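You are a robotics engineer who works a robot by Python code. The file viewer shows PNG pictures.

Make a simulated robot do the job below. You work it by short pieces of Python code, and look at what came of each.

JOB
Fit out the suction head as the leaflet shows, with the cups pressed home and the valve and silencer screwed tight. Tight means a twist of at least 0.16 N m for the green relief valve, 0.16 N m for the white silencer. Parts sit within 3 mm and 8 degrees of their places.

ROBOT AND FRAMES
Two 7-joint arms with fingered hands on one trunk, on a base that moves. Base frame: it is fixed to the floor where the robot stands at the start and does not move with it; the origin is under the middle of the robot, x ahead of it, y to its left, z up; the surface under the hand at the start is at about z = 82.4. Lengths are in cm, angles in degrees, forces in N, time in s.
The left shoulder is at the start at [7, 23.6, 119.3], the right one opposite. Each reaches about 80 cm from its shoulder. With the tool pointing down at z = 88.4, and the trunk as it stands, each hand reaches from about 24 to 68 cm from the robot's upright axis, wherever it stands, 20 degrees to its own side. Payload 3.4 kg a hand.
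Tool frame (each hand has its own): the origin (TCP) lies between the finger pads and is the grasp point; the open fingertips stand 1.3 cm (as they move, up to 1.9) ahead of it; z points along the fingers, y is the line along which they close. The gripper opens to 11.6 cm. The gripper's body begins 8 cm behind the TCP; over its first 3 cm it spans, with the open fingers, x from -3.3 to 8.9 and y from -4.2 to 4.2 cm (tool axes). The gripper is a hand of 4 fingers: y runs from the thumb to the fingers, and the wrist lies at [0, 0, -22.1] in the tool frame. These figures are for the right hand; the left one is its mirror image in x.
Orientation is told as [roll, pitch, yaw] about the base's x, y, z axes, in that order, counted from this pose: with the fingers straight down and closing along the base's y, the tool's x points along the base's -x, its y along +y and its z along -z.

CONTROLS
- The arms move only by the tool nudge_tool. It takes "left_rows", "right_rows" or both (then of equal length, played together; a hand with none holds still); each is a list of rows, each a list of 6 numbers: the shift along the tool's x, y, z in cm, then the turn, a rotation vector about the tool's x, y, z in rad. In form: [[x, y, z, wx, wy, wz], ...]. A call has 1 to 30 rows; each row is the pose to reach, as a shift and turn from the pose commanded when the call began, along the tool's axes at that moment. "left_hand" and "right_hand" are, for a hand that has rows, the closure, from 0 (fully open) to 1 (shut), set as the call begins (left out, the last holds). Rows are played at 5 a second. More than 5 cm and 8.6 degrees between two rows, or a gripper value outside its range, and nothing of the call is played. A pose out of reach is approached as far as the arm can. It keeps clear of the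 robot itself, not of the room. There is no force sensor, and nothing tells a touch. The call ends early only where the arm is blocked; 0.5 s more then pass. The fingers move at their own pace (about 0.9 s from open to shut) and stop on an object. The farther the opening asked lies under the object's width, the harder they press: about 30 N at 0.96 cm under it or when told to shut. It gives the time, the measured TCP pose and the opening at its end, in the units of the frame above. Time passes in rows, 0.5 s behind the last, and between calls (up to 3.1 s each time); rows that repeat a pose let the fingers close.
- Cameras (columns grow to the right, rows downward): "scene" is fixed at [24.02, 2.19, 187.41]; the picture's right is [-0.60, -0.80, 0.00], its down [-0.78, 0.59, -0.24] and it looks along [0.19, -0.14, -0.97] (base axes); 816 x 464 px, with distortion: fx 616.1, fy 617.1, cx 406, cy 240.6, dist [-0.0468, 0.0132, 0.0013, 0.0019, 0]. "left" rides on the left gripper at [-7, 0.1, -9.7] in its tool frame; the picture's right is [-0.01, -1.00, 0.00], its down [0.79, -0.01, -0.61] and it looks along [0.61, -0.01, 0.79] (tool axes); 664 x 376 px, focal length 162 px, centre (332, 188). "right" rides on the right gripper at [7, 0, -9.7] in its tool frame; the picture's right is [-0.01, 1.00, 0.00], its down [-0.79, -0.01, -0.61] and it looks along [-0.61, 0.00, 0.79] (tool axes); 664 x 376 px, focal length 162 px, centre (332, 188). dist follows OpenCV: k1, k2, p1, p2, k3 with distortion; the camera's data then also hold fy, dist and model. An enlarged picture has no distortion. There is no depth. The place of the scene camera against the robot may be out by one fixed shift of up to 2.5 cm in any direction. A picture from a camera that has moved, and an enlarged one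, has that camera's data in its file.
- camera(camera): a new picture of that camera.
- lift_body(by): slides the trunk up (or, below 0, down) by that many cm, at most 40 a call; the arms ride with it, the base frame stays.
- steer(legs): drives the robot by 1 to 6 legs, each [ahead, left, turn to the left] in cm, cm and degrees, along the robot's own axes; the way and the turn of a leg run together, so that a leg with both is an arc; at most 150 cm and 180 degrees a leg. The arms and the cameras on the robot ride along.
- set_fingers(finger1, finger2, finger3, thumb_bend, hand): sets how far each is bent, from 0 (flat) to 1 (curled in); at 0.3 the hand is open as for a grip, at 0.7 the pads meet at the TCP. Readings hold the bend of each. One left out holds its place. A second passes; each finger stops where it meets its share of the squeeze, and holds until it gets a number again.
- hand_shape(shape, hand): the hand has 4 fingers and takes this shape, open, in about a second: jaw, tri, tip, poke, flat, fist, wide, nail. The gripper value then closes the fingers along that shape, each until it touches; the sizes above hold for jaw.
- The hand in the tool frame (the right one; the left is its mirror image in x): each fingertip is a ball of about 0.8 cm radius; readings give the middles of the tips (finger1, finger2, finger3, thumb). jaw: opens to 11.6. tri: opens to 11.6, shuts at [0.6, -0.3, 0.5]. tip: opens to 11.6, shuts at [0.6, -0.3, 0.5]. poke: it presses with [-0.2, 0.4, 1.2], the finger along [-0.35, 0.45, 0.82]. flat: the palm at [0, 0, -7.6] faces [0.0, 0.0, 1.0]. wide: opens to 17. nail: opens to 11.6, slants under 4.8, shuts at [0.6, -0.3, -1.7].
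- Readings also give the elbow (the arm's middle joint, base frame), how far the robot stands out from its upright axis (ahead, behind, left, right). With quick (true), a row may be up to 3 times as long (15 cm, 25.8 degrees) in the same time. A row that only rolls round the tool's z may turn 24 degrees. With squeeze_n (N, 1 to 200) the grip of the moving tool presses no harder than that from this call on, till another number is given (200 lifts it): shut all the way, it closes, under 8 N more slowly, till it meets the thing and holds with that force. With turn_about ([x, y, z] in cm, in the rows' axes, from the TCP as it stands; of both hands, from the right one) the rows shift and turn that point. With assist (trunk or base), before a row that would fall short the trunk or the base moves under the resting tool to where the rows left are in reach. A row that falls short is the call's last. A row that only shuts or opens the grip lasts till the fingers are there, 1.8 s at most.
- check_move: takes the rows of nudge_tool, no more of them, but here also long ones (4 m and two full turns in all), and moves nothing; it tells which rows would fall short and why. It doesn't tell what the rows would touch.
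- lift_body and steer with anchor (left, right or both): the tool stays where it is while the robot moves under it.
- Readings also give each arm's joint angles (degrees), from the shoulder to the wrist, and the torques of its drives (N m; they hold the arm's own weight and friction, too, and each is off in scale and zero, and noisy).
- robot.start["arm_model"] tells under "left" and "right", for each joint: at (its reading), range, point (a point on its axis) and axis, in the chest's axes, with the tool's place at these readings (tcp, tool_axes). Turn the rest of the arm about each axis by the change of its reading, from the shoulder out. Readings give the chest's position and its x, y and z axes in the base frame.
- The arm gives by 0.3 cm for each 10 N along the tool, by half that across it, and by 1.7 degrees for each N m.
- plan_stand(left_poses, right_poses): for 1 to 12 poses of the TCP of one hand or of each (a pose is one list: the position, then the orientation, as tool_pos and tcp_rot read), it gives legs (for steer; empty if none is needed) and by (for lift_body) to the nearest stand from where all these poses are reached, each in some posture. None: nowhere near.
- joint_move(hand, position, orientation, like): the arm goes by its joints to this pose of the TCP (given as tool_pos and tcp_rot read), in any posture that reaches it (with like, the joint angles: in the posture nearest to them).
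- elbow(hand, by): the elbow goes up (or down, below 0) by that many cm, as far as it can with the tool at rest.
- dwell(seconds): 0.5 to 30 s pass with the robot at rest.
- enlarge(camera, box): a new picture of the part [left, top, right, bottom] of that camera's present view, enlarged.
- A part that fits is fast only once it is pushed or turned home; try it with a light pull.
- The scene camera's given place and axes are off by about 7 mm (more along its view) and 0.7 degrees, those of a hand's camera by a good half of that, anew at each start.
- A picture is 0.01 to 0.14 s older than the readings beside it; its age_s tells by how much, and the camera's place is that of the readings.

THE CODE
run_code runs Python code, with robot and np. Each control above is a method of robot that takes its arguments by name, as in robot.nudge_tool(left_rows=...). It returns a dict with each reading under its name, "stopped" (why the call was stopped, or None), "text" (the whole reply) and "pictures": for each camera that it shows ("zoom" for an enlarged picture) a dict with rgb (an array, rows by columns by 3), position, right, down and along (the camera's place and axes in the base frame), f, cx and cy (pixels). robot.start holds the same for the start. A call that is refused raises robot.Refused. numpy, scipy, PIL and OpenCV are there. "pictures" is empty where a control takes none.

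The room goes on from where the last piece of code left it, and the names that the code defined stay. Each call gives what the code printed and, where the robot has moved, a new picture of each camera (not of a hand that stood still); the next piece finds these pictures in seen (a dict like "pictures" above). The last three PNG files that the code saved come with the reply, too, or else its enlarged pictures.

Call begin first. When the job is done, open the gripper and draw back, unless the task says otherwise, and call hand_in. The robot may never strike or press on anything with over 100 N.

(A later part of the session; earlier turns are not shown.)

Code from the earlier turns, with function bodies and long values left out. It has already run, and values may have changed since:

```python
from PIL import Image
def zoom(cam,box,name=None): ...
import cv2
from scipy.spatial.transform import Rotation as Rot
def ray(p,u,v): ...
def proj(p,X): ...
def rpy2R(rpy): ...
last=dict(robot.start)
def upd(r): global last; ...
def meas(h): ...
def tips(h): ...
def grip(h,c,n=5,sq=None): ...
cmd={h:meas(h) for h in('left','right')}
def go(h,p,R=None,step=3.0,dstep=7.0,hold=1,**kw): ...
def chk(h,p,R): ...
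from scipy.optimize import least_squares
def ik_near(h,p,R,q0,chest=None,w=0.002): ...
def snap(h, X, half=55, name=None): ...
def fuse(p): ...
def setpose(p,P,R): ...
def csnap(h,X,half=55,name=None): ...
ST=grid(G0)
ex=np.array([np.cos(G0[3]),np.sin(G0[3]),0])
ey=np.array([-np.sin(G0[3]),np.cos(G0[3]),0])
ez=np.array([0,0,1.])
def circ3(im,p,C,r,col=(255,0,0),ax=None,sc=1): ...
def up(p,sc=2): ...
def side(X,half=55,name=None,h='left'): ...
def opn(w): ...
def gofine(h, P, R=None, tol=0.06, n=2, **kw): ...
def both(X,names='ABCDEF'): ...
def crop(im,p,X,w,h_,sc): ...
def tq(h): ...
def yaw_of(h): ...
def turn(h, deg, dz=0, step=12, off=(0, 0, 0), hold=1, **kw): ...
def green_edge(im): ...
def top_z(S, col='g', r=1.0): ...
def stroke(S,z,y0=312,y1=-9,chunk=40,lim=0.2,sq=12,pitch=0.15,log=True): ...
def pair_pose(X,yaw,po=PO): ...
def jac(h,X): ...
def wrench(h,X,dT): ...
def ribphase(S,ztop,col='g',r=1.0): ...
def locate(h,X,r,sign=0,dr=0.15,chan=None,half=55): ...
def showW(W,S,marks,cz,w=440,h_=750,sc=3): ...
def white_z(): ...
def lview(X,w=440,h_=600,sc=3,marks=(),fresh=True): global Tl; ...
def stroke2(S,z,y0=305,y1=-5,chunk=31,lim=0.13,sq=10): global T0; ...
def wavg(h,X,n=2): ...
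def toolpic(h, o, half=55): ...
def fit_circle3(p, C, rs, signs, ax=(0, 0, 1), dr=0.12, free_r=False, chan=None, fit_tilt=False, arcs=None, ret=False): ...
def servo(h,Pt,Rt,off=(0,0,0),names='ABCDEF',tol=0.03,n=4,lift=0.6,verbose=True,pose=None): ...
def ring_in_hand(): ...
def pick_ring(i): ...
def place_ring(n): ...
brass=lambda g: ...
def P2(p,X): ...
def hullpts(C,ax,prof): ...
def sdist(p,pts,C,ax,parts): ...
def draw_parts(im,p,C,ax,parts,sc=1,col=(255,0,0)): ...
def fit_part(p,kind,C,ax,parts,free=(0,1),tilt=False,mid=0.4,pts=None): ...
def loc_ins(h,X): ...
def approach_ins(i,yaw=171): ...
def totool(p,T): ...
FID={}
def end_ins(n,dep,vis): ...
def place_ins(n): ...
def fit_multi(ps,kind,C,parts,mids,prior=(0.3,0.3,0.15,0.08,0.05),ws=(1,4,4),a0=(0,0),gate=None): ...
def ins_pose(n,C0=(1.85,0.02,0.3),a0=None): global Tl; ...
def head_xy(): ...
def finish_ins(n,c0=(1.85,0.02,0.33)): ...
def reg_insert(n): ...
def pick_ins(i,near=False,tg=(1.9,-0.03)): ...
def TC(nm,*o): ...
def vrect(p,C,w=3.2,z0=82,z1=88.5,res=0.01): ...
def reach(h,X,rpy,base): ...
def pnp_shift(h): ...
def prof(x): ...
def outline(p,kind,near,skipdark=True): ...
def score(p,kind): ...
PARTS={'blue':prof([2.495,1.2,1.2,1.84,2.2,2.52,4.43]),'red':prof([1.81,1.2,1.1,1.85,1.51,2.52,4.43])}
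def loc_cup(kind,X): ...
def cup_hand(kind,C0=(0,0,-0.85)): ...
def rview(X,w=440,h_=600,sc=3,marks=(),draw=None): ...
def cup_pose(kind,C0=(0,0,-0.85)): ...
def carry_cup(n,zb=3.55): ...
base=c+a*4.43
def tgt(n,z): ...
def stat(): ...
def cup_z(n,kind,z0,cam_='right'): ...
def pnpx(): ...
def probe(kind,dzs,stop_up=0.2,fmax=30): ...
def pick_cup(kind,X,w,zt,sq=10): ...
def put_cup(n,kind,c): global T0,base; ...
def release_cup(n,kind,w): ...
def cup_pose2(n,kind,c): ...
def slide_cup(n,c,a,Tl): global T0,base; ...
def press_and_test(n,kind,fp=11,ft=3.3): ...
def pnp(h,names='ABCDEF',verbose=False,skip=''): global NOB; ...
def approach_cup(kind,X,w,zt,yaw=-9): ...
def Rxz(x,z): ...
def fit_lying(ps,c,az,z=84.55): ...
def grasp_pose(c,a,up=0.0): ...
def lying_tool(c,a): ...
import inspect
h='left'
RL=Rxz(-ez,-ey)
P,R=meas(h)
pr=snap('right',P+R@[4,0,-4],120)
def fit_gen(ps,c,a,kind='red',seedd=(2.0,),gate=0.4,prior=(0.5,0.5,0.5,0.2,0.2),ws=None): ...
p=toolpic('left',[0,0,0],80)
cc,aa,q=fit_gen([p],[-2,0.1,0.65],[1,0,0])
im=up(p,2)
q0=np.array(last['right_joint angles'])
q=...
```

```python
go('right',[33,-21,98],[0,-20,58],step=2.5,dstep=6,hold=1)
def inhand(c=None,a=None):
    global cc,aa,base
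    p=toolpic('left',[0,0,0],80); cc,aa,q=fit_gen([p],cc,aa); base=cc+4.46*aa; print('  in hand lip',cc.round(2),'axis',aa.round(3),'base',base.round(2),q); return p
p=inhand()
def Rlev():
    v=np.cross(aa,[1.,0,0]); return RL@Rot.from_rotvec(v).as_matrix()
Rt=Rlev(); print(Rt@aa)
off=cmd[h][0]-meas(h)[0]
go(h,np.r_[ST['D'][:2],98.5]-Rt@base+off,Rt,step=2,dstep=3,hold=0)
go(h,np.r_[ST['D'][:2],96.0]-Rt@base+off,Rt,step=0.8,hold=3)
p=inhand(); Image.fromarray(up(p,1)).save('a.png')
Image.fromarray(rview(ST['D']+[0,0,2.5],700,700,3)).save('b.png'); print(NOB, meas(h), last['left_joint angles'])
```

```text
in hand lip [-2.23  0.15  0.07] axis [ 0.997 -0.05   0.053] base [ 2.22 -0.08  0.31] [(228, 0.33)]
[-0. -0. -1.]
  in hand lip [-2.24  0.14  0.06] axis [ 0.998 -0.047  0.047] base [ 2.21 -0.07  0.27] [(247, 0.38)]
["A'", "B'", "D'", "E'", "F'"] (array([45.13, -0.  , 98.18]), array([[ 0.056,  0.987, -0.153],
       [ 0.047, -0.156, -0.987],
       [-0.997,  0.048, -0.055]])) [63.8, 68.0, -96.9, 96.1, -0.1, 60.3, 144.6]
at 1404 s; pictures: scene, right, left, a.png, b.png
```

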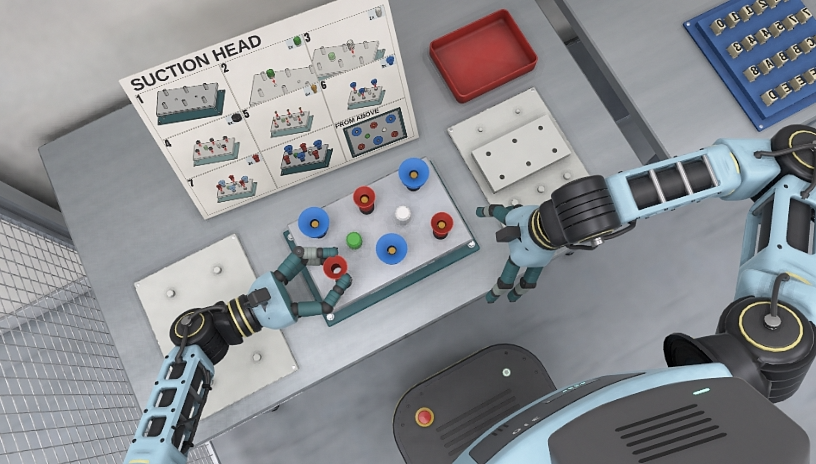

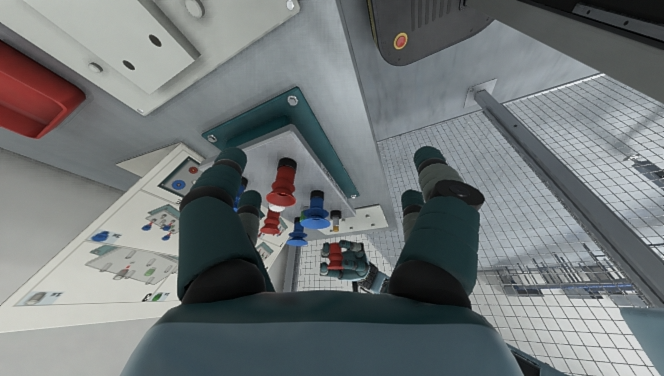

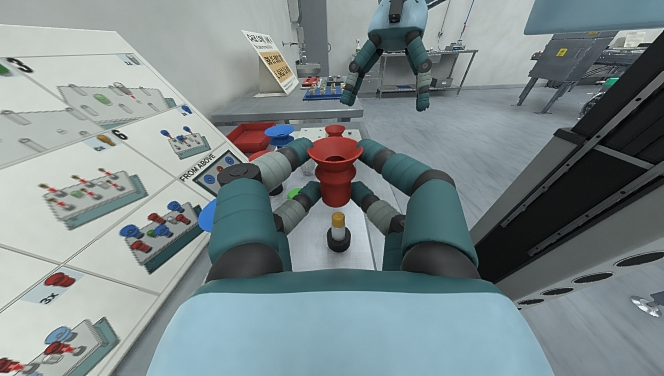

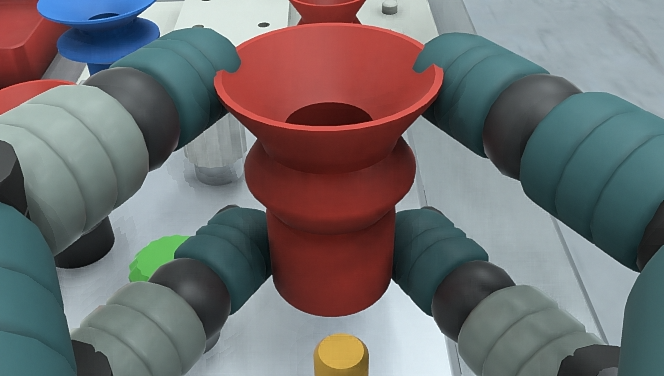

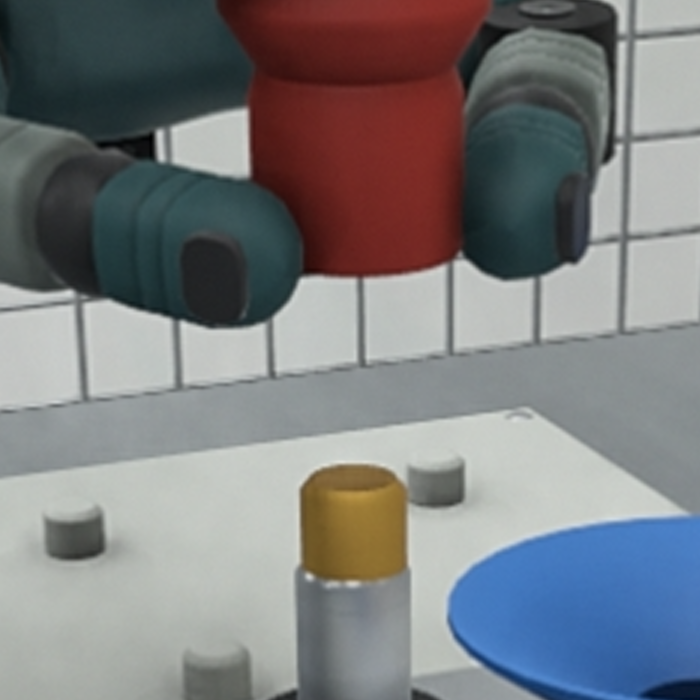

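```python
def relD(show=True):
    global cc,aa,base
    P,R=meas(h)
    # left camera: insert in the tool frame
    pl=snap(h,ST['D']+[0,0,-0.3],55); X0,kind,parts,mid=FID['D']
    Pf,Rf=fuse(pl); pl=setpose(pl,Pf,Rf)
    pts=outline(pl,'brass',proj(pl,X0-[0,0,mid]))
    x=np.zeros(2)
    for fs in(10,3,1): x=least_squares(lambda x:sdist(pl,pts,X0+np.r_[x,0],[0,0,-1],parts),x,loss='cauchy',f_scale=fs,x_scale=.1).x
    Pl=Pf-np.r_[x,0]; print('  left shift',x.round(3),len(pts))
    Tr=pnp('right',verbose=True); pr=setpose(snap('right',Pl+Rf@[1.0,0,0],55),*Tr)
    pt=toolpic(h,[0,0,0],80)
    c1,a1,q=fit_gen([pt],cc,aa); b1=Pl+Rf@(c1+4.46*a1); print('  left only: base-D',((b1-ST['D'])@np.c_[ex,ey,ez]).round(3),'axis',((Rf@a1)@np.c_[ex,ey,ez]).round(3))
    prt=totool(pr,(Pl,Rf)); c2_,a2_,q=fit_gen([pt,prt],c1,a1,seedd=(2,2.9),gate=0.3,ws=(1,2)); b2=Pl+Rf@(c2_+4.46*a2_); print('  both: base-D',((b2-ST['D'])@np.c_[ex,ey,ez]).round(3),'axis',((Rf@a2_)@np.c_[ex,ey,ez]).round(3),q)
    im=up(pr,3); draw_parts(im,pr,Pl+Rf@c1,Rf@a1,PARTS['red'],3,(255,255,0)); draw_parts(im,pr,X0,[0,0,-1],parts,3,(255,0,255))
    i2=up(pl,2); draw_parts(i2,pl,X0+np.r_[x,0],[0,0,-1],parts,2,(255,0,255))
    Image.fromarray(np.hstack([crop(im,pr,Pl+Rf@[1.5,0,0],600,750,3)[::-1,::-1],crop(i2,pl,X0+[0,0,-0.5],600,750,2)])).save('a.png')
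    return Pl,Rf,c1,a1,b1,b2
Pl,Rf,c1,a1,b1,b2=relD()
print(FID['D'])
z=csnap('scene',Pl+Rf@c1,55) if False else None
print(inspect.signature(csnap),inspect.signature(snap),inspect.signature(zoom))
```

```text
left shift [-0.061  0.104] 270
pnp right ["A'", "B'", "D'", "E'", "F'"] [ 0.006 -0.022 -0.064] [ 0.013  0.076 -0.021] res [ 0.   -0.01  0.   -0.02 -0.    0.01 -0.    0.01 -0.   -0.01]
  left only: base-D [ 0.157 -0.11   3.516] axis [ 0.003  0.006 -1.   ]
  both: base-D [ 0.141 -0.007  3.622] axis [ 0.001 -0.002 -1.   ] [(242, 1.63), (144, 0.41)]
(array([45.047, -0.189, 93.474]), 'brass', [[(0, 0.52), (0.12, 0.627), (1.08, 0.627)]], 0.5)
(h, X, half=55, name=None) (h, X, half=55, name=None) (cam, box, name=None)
at 1404 s; pictures: a.png
```

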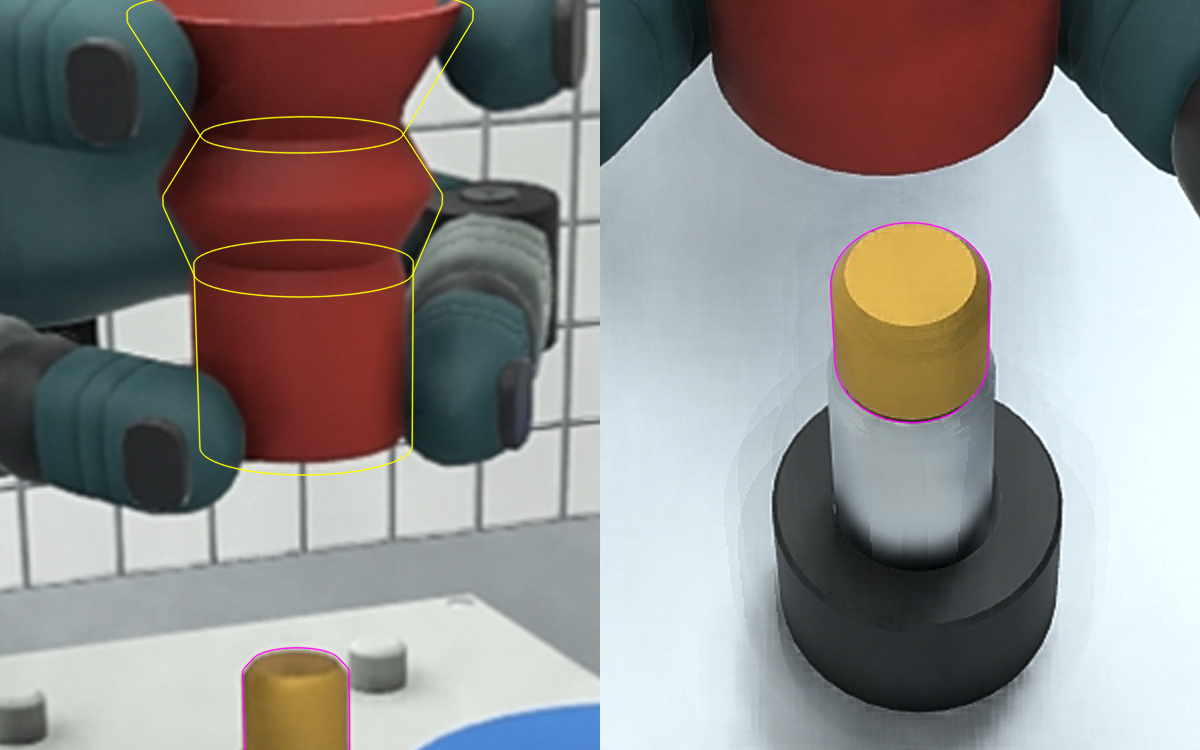

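```python
def szoom(X,half=40):
    p0=seen['scene'] if 'scene' in seen else None
    u,v=proj(p0,np.array(X)); r=robot.enlarge(camera='scene',box=[int(u-68),int(v-39),int(u+68),int(v+39)]); return r['pictures']['zoom']
def sfit(p,kind,X0,a=(0,0,-1),gate=None):
    pr=PARTS[kind]; X0=np.array(X0,float); u,v=proj(p,X0)
    rgb=p['rgb'].astype(float); m=(rgb[...,0]>1.5*rgb[...,1]+10)&(rgb[...,0]>1.5*rgb[...,2]) if kind=='red' else (rgb[...,2]>1.6*rgb[...,0]+20)
    from scipy import ndimage as ni
    lab,k=ni.label(m); sc=p['f']/((X0-p['position'])@p['along'])
    best=min([i for i in range(1,k+1) if (lab==i).sum()>1500],key=lambda i:np.hypot(*(np.array(ni.center_of_mass(lab==i))[::-1]-[u,v])))
    mm=ni.binary_fill_holes(lab==best); cs,_=cv2.findContours(mm.astype(np.uint8),cv2.RETR_EXTERNAL,cv2.CHAIN_APPROX_NONE); pts=max(cs,key=len)[:,0,:].astype(float)[::2]
    cen=pts.mean(0); o,d=ray(p,*cen); Xs=o+d*(X0[2]-0.5-o[2])/d[2]; x=np.r_[Xs[:2]-X0[:2],0]
    for fs in(5,2,0.8): x=least_squares(lambda x:sdist(p,pts,X0+np.r_[x[:2],0],a,pr)-x[2],x,loss='cauchy',f_scale=fs,x_scale=[.1,.1,1]).x
    return x,np.median(np.abs(sdist(p,pts,X0+np.r_[x[:2],0],a,pr)-x[2]))
SR={}
for n_ in 'BCEF':
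    X0,kind,_,_=FID[n_]; p=szoom(X0); x,res=sfit(p,kind,X0); SR[n_]=x[:2]; print(n_,X0.round(2),x.round(3),round(res,2))
X0,kind,_,_=FID['A']; p=szoom(X0); x,res=sfit(p,kind,X0); SR['A']=x[:2]; print('A',x.round(3),res)
XL=np.r_[ST['D'][:2],(Pl+Rf@c1)[2]+0.12]; p=szoom(XL); x,res=sfit(p,'red',XL); print('held',XL,x,res)
im=up(p,1); draw_parts(im,p,XL+np.r_[x[:2],0],[0,0,-1],PARTS['red'],1,(255,255,0)); Image.fromarray(im).save('a.png')
```

```text
B [ 53.11 -10.48  94.9 ] [-1.539  0.131 -2.52 ] 0.31
C [ 51.7  -19.34  94.92] [-1.602  0.297 -2.361] 0.23
E [43.65 -8.98 94.92] [-1.376  0.195 -2.546] 0.22
F [ 42.25 -17.84  94.9 ] [-1.422  0.344 -2.524] 0.31
A [-1.506 -0.024 -2.562] 0.20979559520702562
held [ 45.06   -0.109 100.526] [-1.201  0.095 -2.552] 0.47849231540484993
at 1404 s; pictures: a.png
```

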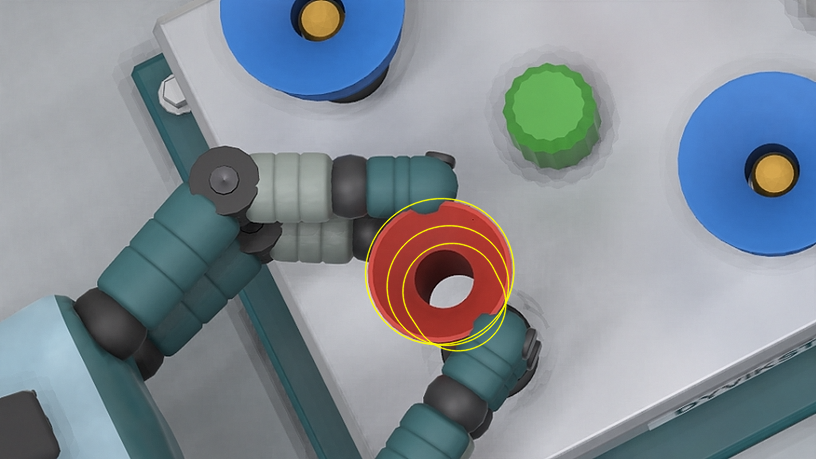

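```python
D0=SR['A']-SR['B']+SR['E']
go(h,cmd[h][0]-0.15*ex-0.05*ey-[0,0,2.15],step=0.4,hold=3)
def relD2():
    P,R=meas(h); pt=toolpic(h,[0,0,0],80); c1,a1,q=fit_gen([pt],cc,aa); L=P+R@c1; a=R@a1
    Tr=pnp('right',skip='D'); pr=setpose(snap('right',L+a*3.5,55),*Tr)
    t=np.cross(pr['along'],ez); t/=np.linalg.norm(t)
    p=szoom(L); x,res=sfit(p,'red',L+[0,0,0.1],a); Ls=L+np.r_[x[:2]-D0,0.1]; bs=Ls+4.46*a
    pts=outline(pr,'red',proj(pr,L+a*2.9)); y=np.zeros(2)
    for fs in(8,3,1): y=least_squares(lambda y:sdist(pr,pts,Ls+y[0]*t+y[1]*ez,a,PARTS['red']),y,loss='cauchy',f_scale=fs,x_scale=.1).x
    M=np.c_[ex,ey,ez]; print('  in hand',c1.round(2),'axis',(a@M).round(3),'| kin',((L+4.46*a-ST['D'])@M).round(2),'| scene',((bs-ST['D'])@M).round(2),'| right lateral',round((bs+y[0]*t-ST['D'])@t,3),'base z',round(bs[2]+y[1],2),'t',(t@M).round(2))
    im=up(pr,3); draw_parts(im,pr,Ls+y[0]*t+y[1]*ez,a,PARTS['red'],3,(255,255,0)) 
    return np.ascontiguousarray(crop(im,pr,L+a*3.8,600,750,3)[::-1,::-1]),pt
im,pt=relD2(); Image.fromarray(im).save('a.png'); T0=tq(h)
```

```text
in hand [-2.2   0.14  0.12] axis [ 0.002  0.004 -1.   ] | kin [-0.04 -0.11  1.23] | scene [-0.02  0.03  1.33] | right lateral -0.03 base z 93.88 t [ 0.92 -0.39  0.  ]
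at 1406 s; pictures: scene, left, a.png
```

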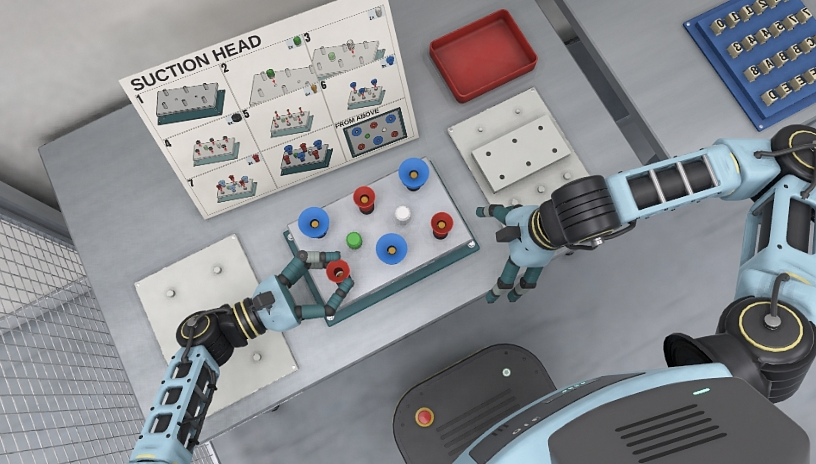

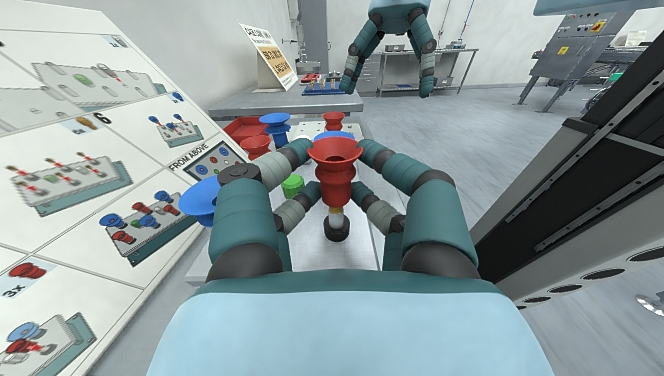

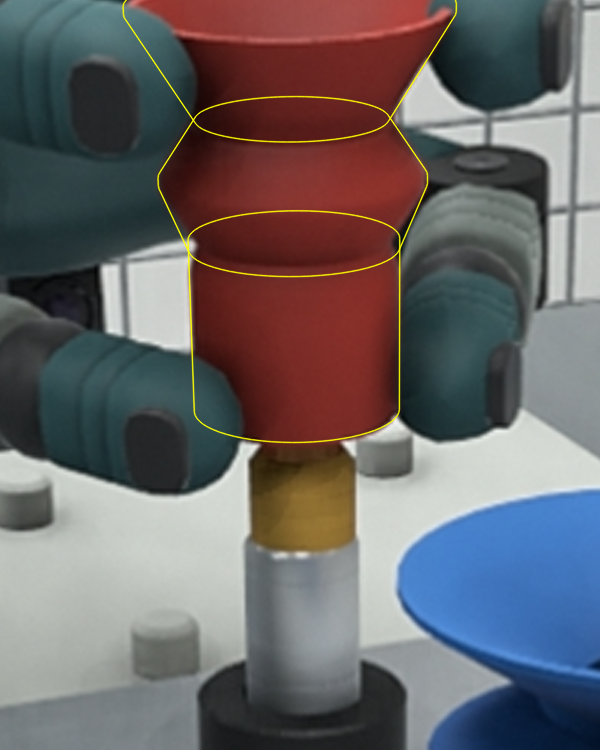

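```python
go(h,cmd[h][0]+0.04*ex-0.03*ey,hold=1)
for dz in(0.6,0.5,0.5,0.5,0.4):
    go(h,cmd[h][0]-[0,0,dz],step=0.15,hold=1)
    P,R=meas(h); pt=toolpic(h,[0,0,0],80); c1,a1,q=fit_gen([pt],cc,aa); b=P+R@(c1+4.46*a1); w=wrench(h,b,tq(h)-T0)
    print(c1.round(2),a1.round(3),'base',(b-[*ST['D'][:2],0]).round(2),'F',w[:3].round(1))
    if c1[0]<-2.33 or w[2]<-3: break
im,pt=relD2(); Image.fromarray(im).save('a.png'); Image.fromarray(up(pt,1)).save('b.png')
```

```text
[-2.2   0.14  0.12] [ 0.998 -0.045  0.047] base [-0.05 -0.07 93.17] F [ 1.5 -0.7 -0.2]
[-2.24  0.14  0.06] [ 0.998 -0.046  0.046] base [ 0.04 -0.14 92.77] F [-0.2 -0.4 -0. ]
[-2.23  0.14  0.08] [ 0.998 -0.044  0.043] base [ 0.05 -0.11 92.24] F [ 1.5 -0.7 -0.3]
[-2.23  0.14  0.08] [ 0.998 -0.045  0.043] base [-0.06 -0.03 91.68] F [ 1.3 -0.5 -0.2]
[-2.24  0.14  0.07] [ 0.998 -0.044  0.042] base [-0.09 -0.11 91.33] F [ 1.3 -0.1 -0.2]
  in hand [-2.24  0.14  0.07] axis [ 0.004  0.013 -1.   ] | kin [-0.07 -0.12 -1.1 ] | scene [ 0.02  0.11 -1.  ] | right lateral 0.005 base z 91.44 t [ 0.92 -0.39  0.  ]
at 1412 s; pictures: scene, left, a.png, b.png
```

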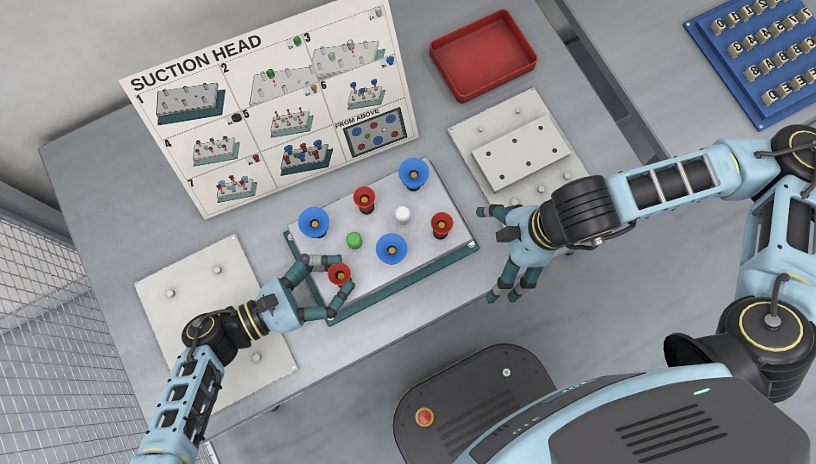

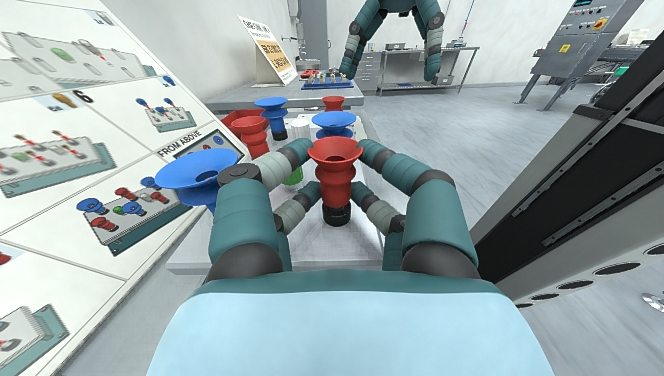

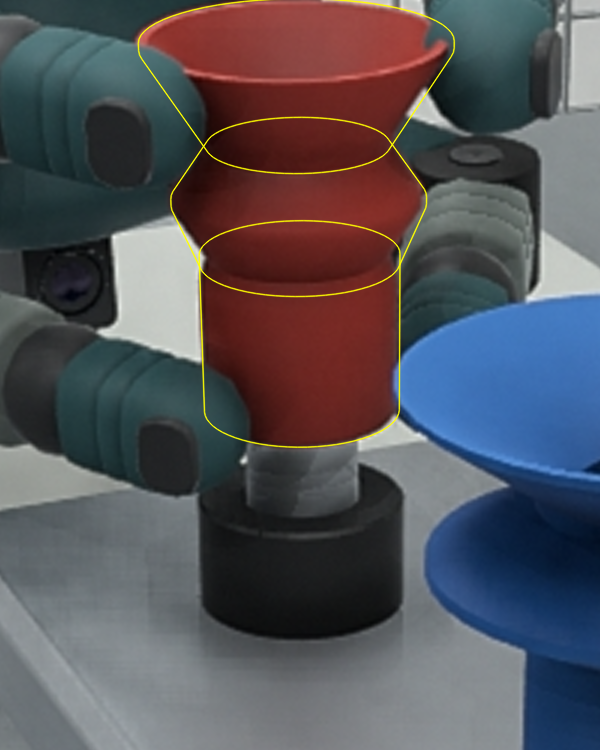

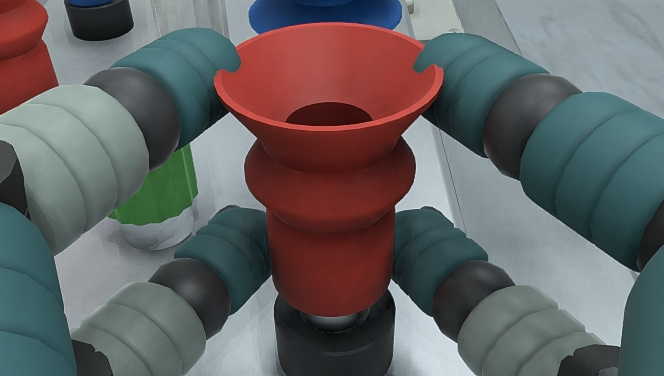

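```python
upd(robot.set_fingers(finger1=0.53,thumb_bend=0.53,hand='left')); print(tips(h))
upd(robot.set_fingers(finger2=0.54,finger3=0.54,hand='left')); print(tips(h))
upd(robot.dwell(seconds=0.5))
Image.fromarray(rview(ST['D'],600,750,3)).save('a.png'); print(cup_z('D','red',90.7)[0])
```

```text
[[-1.88  3.11  0.61]
 [ 1.84  1.7   0.54]
 [ 1.85 -1.85  0.59]
 [-1.86 -3.06  0.56]]
[[-1.87  3.24  0.46]
 [ 1.91  2.56  0.51]
 [ 1.94 -2.69  0.54]
 [-1.82 -3.16  0.55]]
90.432
at 1415 s; pictures: scene, left, a.png
```

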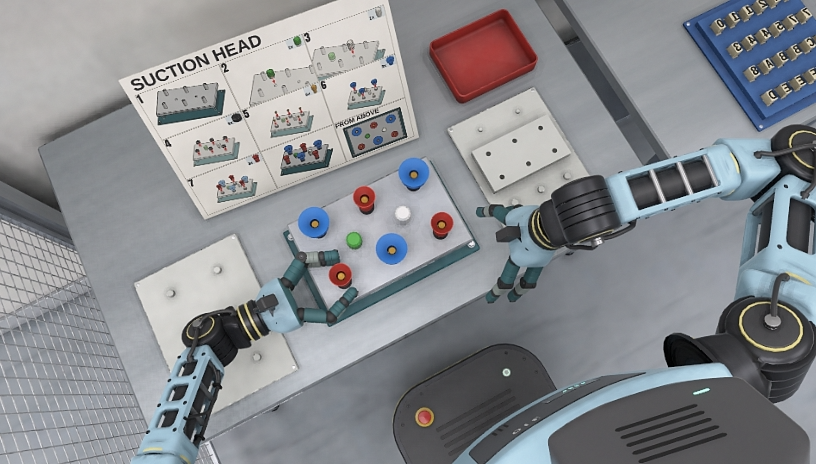

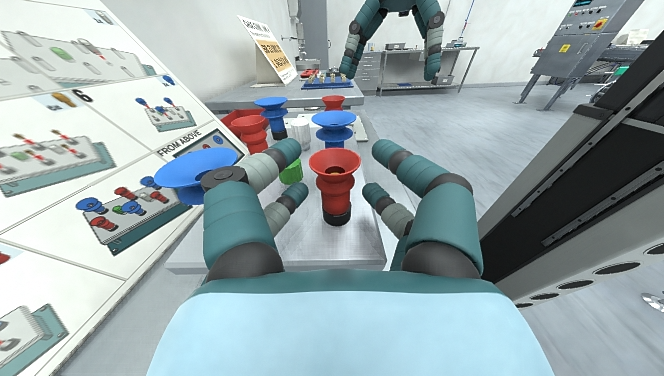

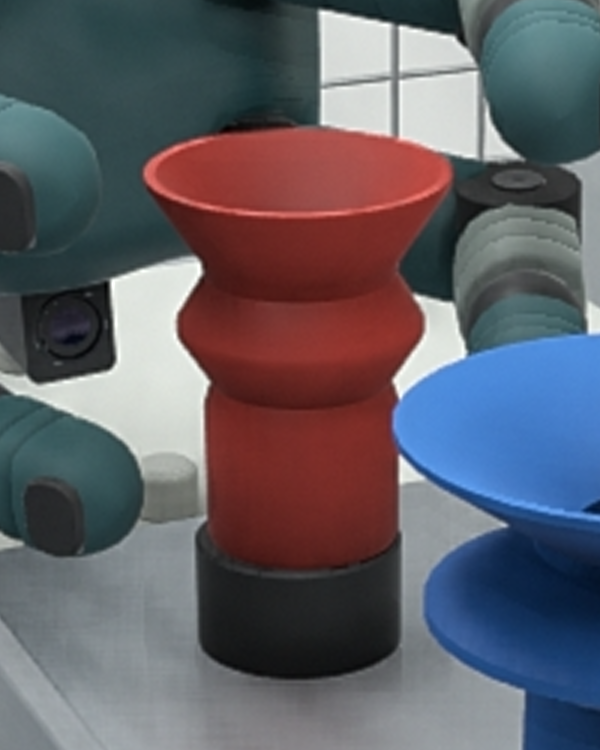

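```python
Rc=cmd[h][1]
go(h,cmd[h][0]+4.0*ey+[0,0,0.5],step=0.7,hold=0)
go(h,cmd[h][0]+2.0*ey+[0,0,4],step=1,hold=0)
go(h,[46,8,104],RL,step=1.5,dstep=4,hold=0)
go(h,[52,20,104],[0,0,150],step=2,dstep=5,hold=1); print(last['left_joint angles'])
go(h,[50,17,104],[0,0,71],step=2,dstep=7,hold=1); print(last['left_joint angles'])
print(opn(3.6),opn(11.6))
```

```text
[97.2, 71.9, -89.2, 103.9, -86.1, 96.7, 101.4]
[94.3, 71.0, -86.2, 109.9, -86.0, 96.9, 28.9]
0.6896551724137931 0.0
at 1429 s; pictures: scene, left
```

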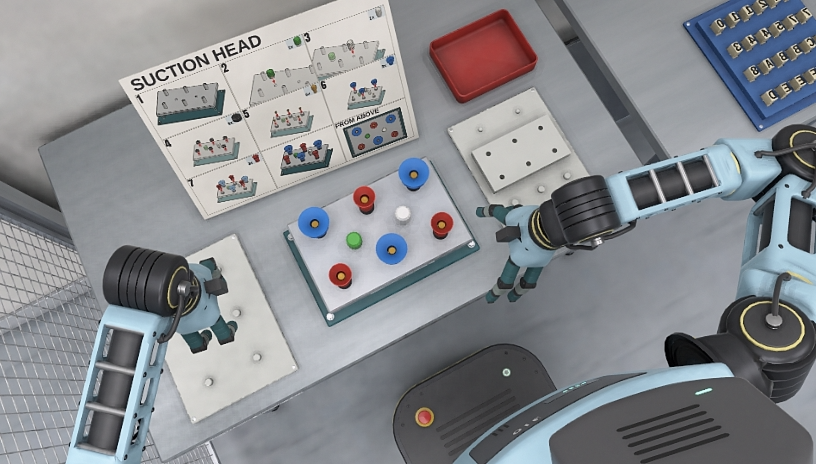

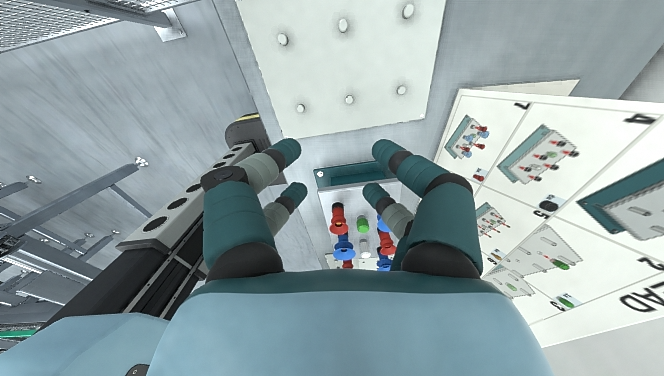

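```python
n='D'
upd(robot.hand_shape(shape='jaw',hand='left'))
go(h,[48,10,103],[0,0,-9],step=2,dstep=7,hold=1,c=opn(3.6))
go(h,[ST[n][0],ST[n][1],102],step=2,hold=1)
go(h,[ST[n][0],ST[n][1],98.2],step=0.8,hold=3)
FID[n]=(np.array([*ST[n][:2],94.9]),'red',PARTS['red'],1.5)
P,R,e=servo(h,np.r_[ST[n][:2],98.0],[0,0,-9],tol=0.08,n=3,pose=lambda:pnp('left',skip=n)); print(NOB,tips(h),last['left_joint angles'])
p=csnap(h,FID[n][0]-[0,0,.8],70); C,a,q=fit_part(p,'red',FID[n][0],[0,0,-1],PARTS['red']); print(C,a,q,p['T'][1].T@(C-p['T'][0]))
im=up(p); draw_parts(im,p,C,[0,0,-1],PARTS['red'],2,(255,255,0)); Image.fromarray(im).save('a.png')
```

```text
servo 0 [ 0.343 -0.04  -0.29 ] [-0.4  0.2 -0.1]
  servo 1 [-0.06  -0.023  0.011] [-0.4  0.1 -0.1]
["E'", "F'"] [[-1.89  2.66  0.44]
 [ 1.93  2.56  0.45]
 [ 1.92 -2.6   0.57]
 [-1.88 -2.56  0.41]] [84.8, 45.7, -86.4, 114.6, -93.6, 91.7, -21.3]
[44.983 -0.117 94.9  ] [ 0.  0. -1.] 0.4280701754385965 [ 0.065 -0.095  3.083]
at 1437 s; pictures: scene, left, a.png
```

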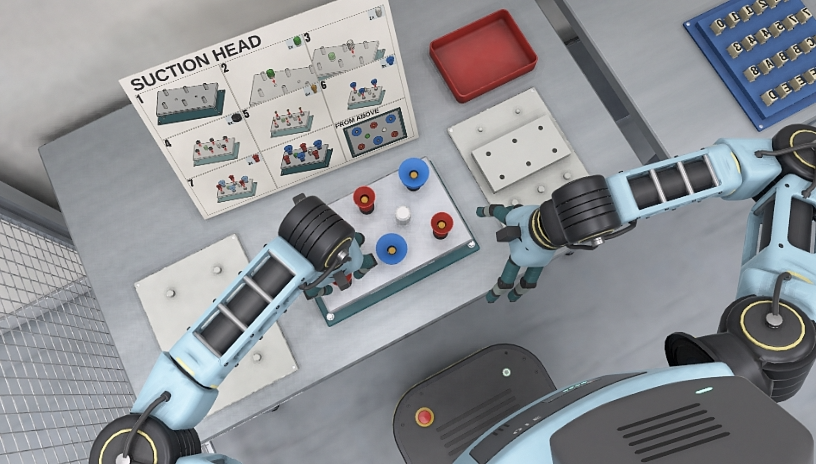

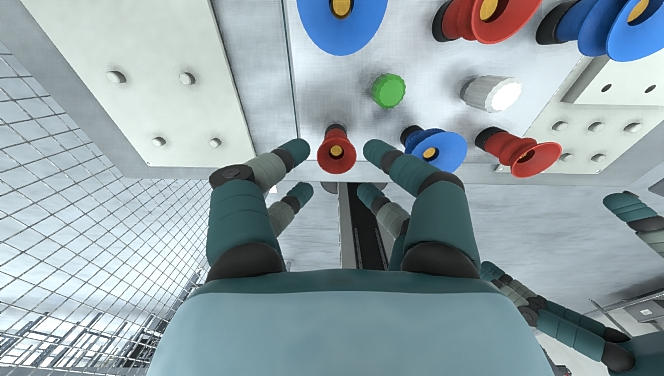

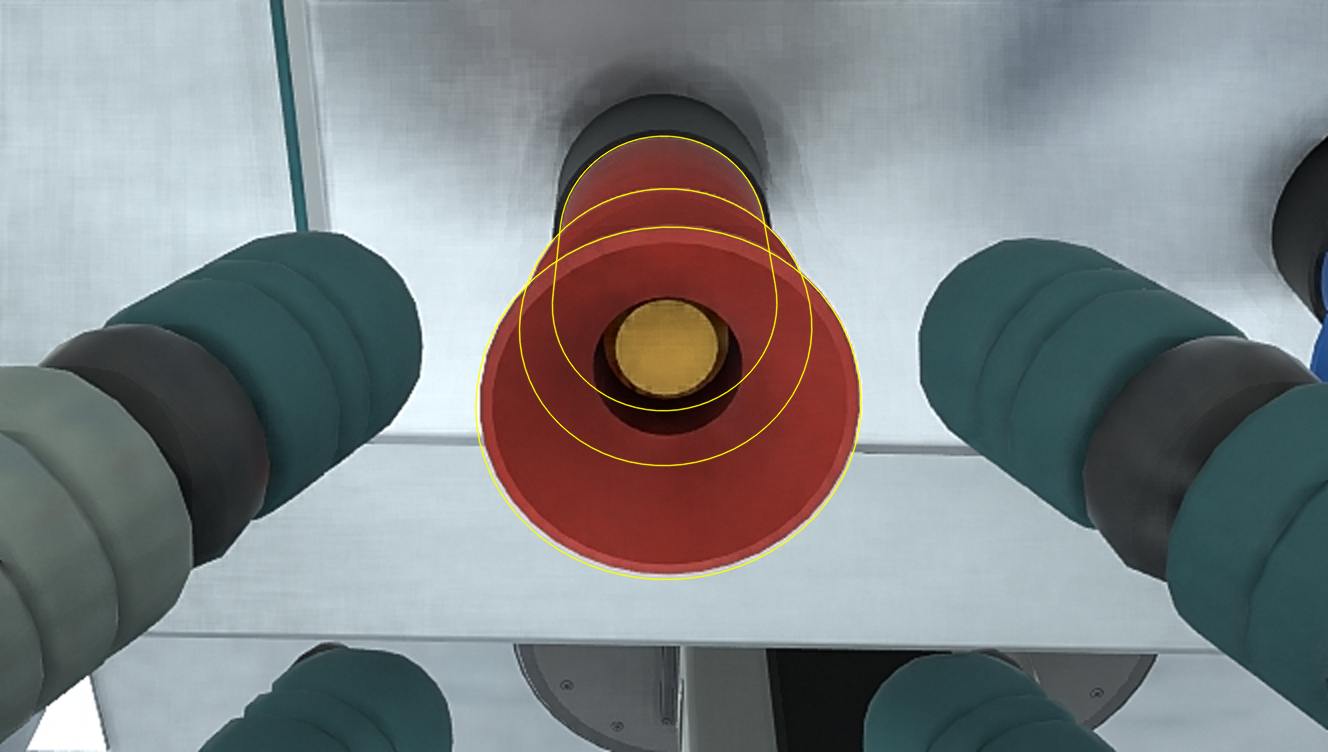

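```python
go(h,cmd[h][0]+[0,-0.05,-4.0],step=0.6,hold=3)
c,a,q,im=cup_hand('red'); print('before',c,a,q,pnp(h,skip=n)[0])
d=meas(h)[1]@np.r_[c[:2],0]
if np.linalg.norm(d)>0.1 and q[0]>0.4: go(h,cmd[h][0]+d*0.8,hold=3); c,a,q,im=cup_hand('red'); print('moved',c,a,q)
T0=tq(h)
grip(h,1.0,7,sq=10); print(tips(h))
c,a,q,im2=cup_hand('red'); print('closed',c,a,q,wrench(h,meas(h)[0],tq(h)-T0)[:3],cup_z(n,'red',90.46)[0])
Image.fromarray(im2).save('a.png'); Image.fromarray(rview(ST['D']+[0,0,1],600,750,3)).save('b.png')
```

```text
before [ 0.138 -0.098 -0.823] [-0.003 -0.004  1.   ] [0.93] [45.12  -0.042 93.938]
moved [ 0.043  0.055 -0.858] [-0.003 -0.004  1.   ] [0.94]
[[-1.89  0.58  0.37]
 [ 1.87  0.63  0.4 ]
 [ 1.94 -0.62  0.35]
 [-1.95 -0.56  0.32]]
closed [ 0.107  0.023 -0.873] [-0.018 -0.012  1.   ] [0.71] [-0.624 -1.244  0.239] 90.445
at 1443 s; pictures: scene, left, a.png, b.png
```

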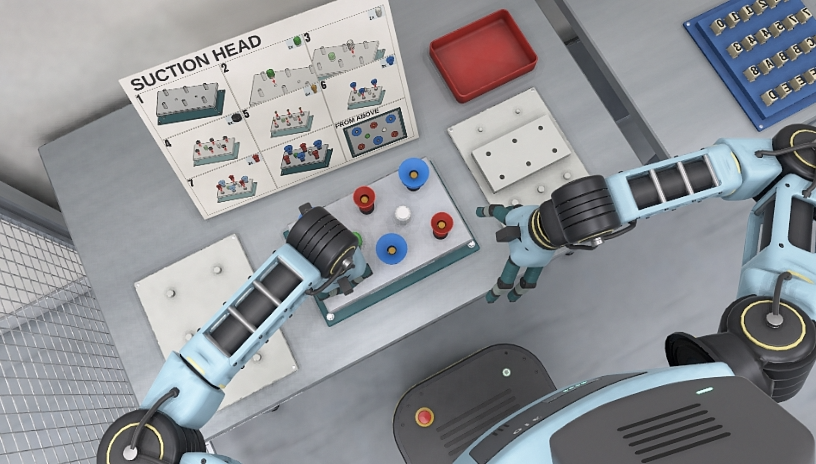

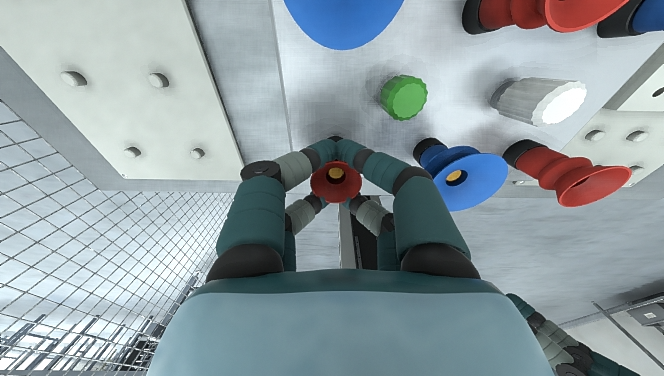

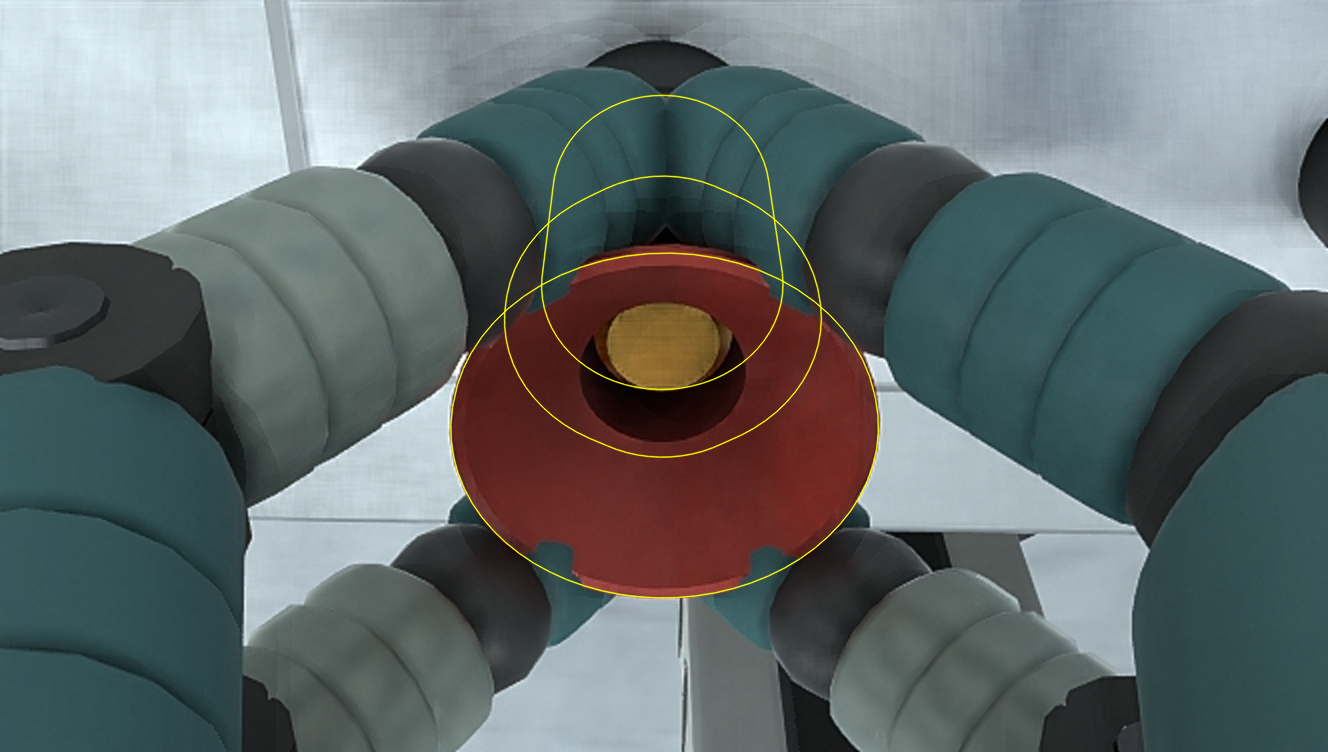

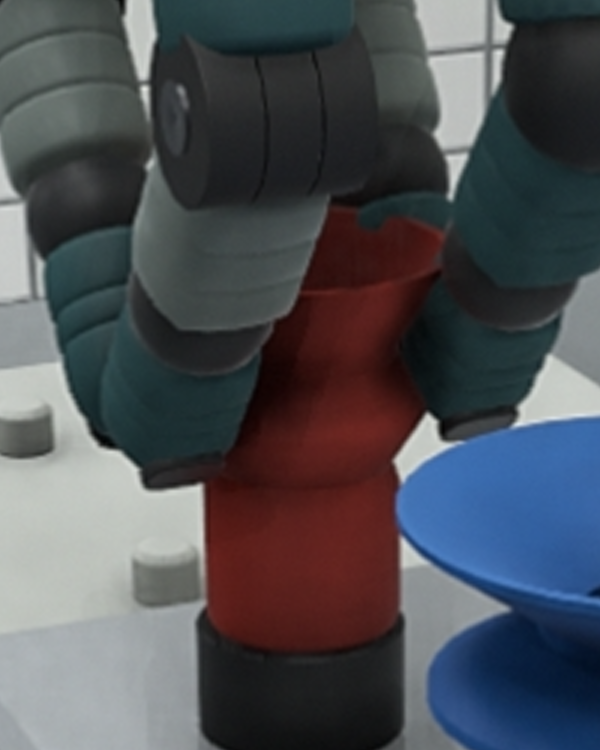

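```python
ok=press_and_test('D','red'); print(ok,tips(h))
Image.fromarray(rview(ST['D']+[0,0,1],600,750,3)).save('b.png')
```

```text
press [-0.9, -5.1, -9.1, -10.8, -14.6] [ -0.1  -1.7 -14.6] cup 90.437 hand 93.75
  pull [-11.3, -9.6, -5.6, -3.6, 0.4, 0.7, 3.0, 4.8] [2.3 1.1 4.8] cup 90.434 hand 93.85
True [[-1.93  0.59  0.43]
 [ 1.86  0.62  0.38]
 [ 1.92 -0.69  0.24]
 [-1.82 -0.58  0.29]]
at 1455 s; pictures: scene, b.png
```

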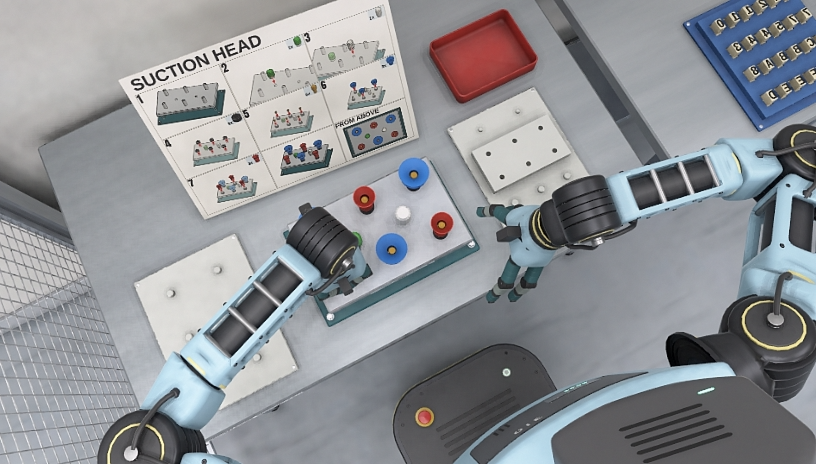

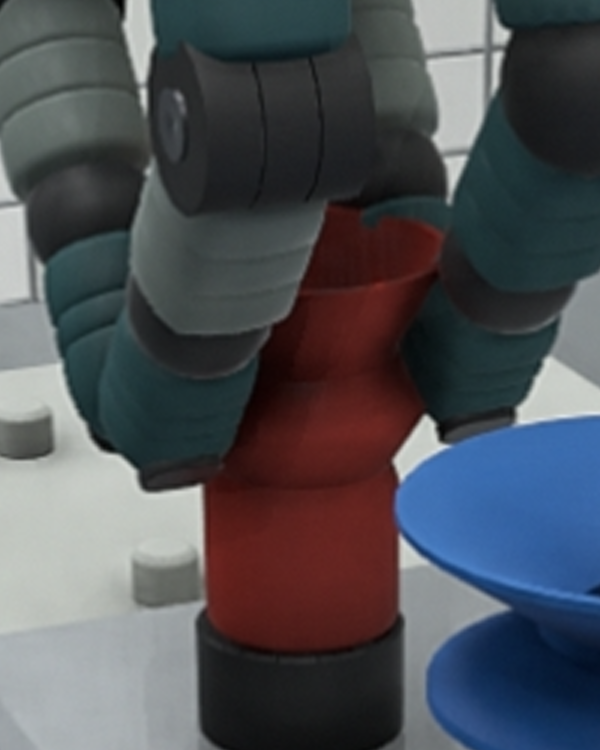

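```python
im=release_cup('D','red',3.6)
go(h,cmd[h][0]+[0,0,6],step=1.5,hold=0)
go(h,[44,22,108],step=3,hold=2,c=0.0)
for n_ in 'ABCDEF':
    try: print(n_,FID[n_][1],cup_z(n_,FID[n_][1],90.46)[0])
    except Exception as e: print(n_,e)
r=robot.enlarge(camera='scene',box=[270,145,500,335]); Image.fromarray(r['pictures']['zoom']['rgb']).save('a.png')
r=robot.enlarge(camera='scene',box=[110,0,430,225]); Image.fromarray(r['pictures']['zoom']['rgb']).save('b.png')
pr=snap('right',(ST['E']+ST['B'])/2,90); Image.fromarray(up(pr,2)[::-1,::-1]).save('c.png')
```

```text
released D 90.451 [ 0.001 -0.001  2.451]
A blue 90.494
B red 90.484
C blue 90.366
D red 90.451
E blue 90.46
F red 90.459
at 1463 s; pictures: scene, left, a.png, b.png, c.png
```

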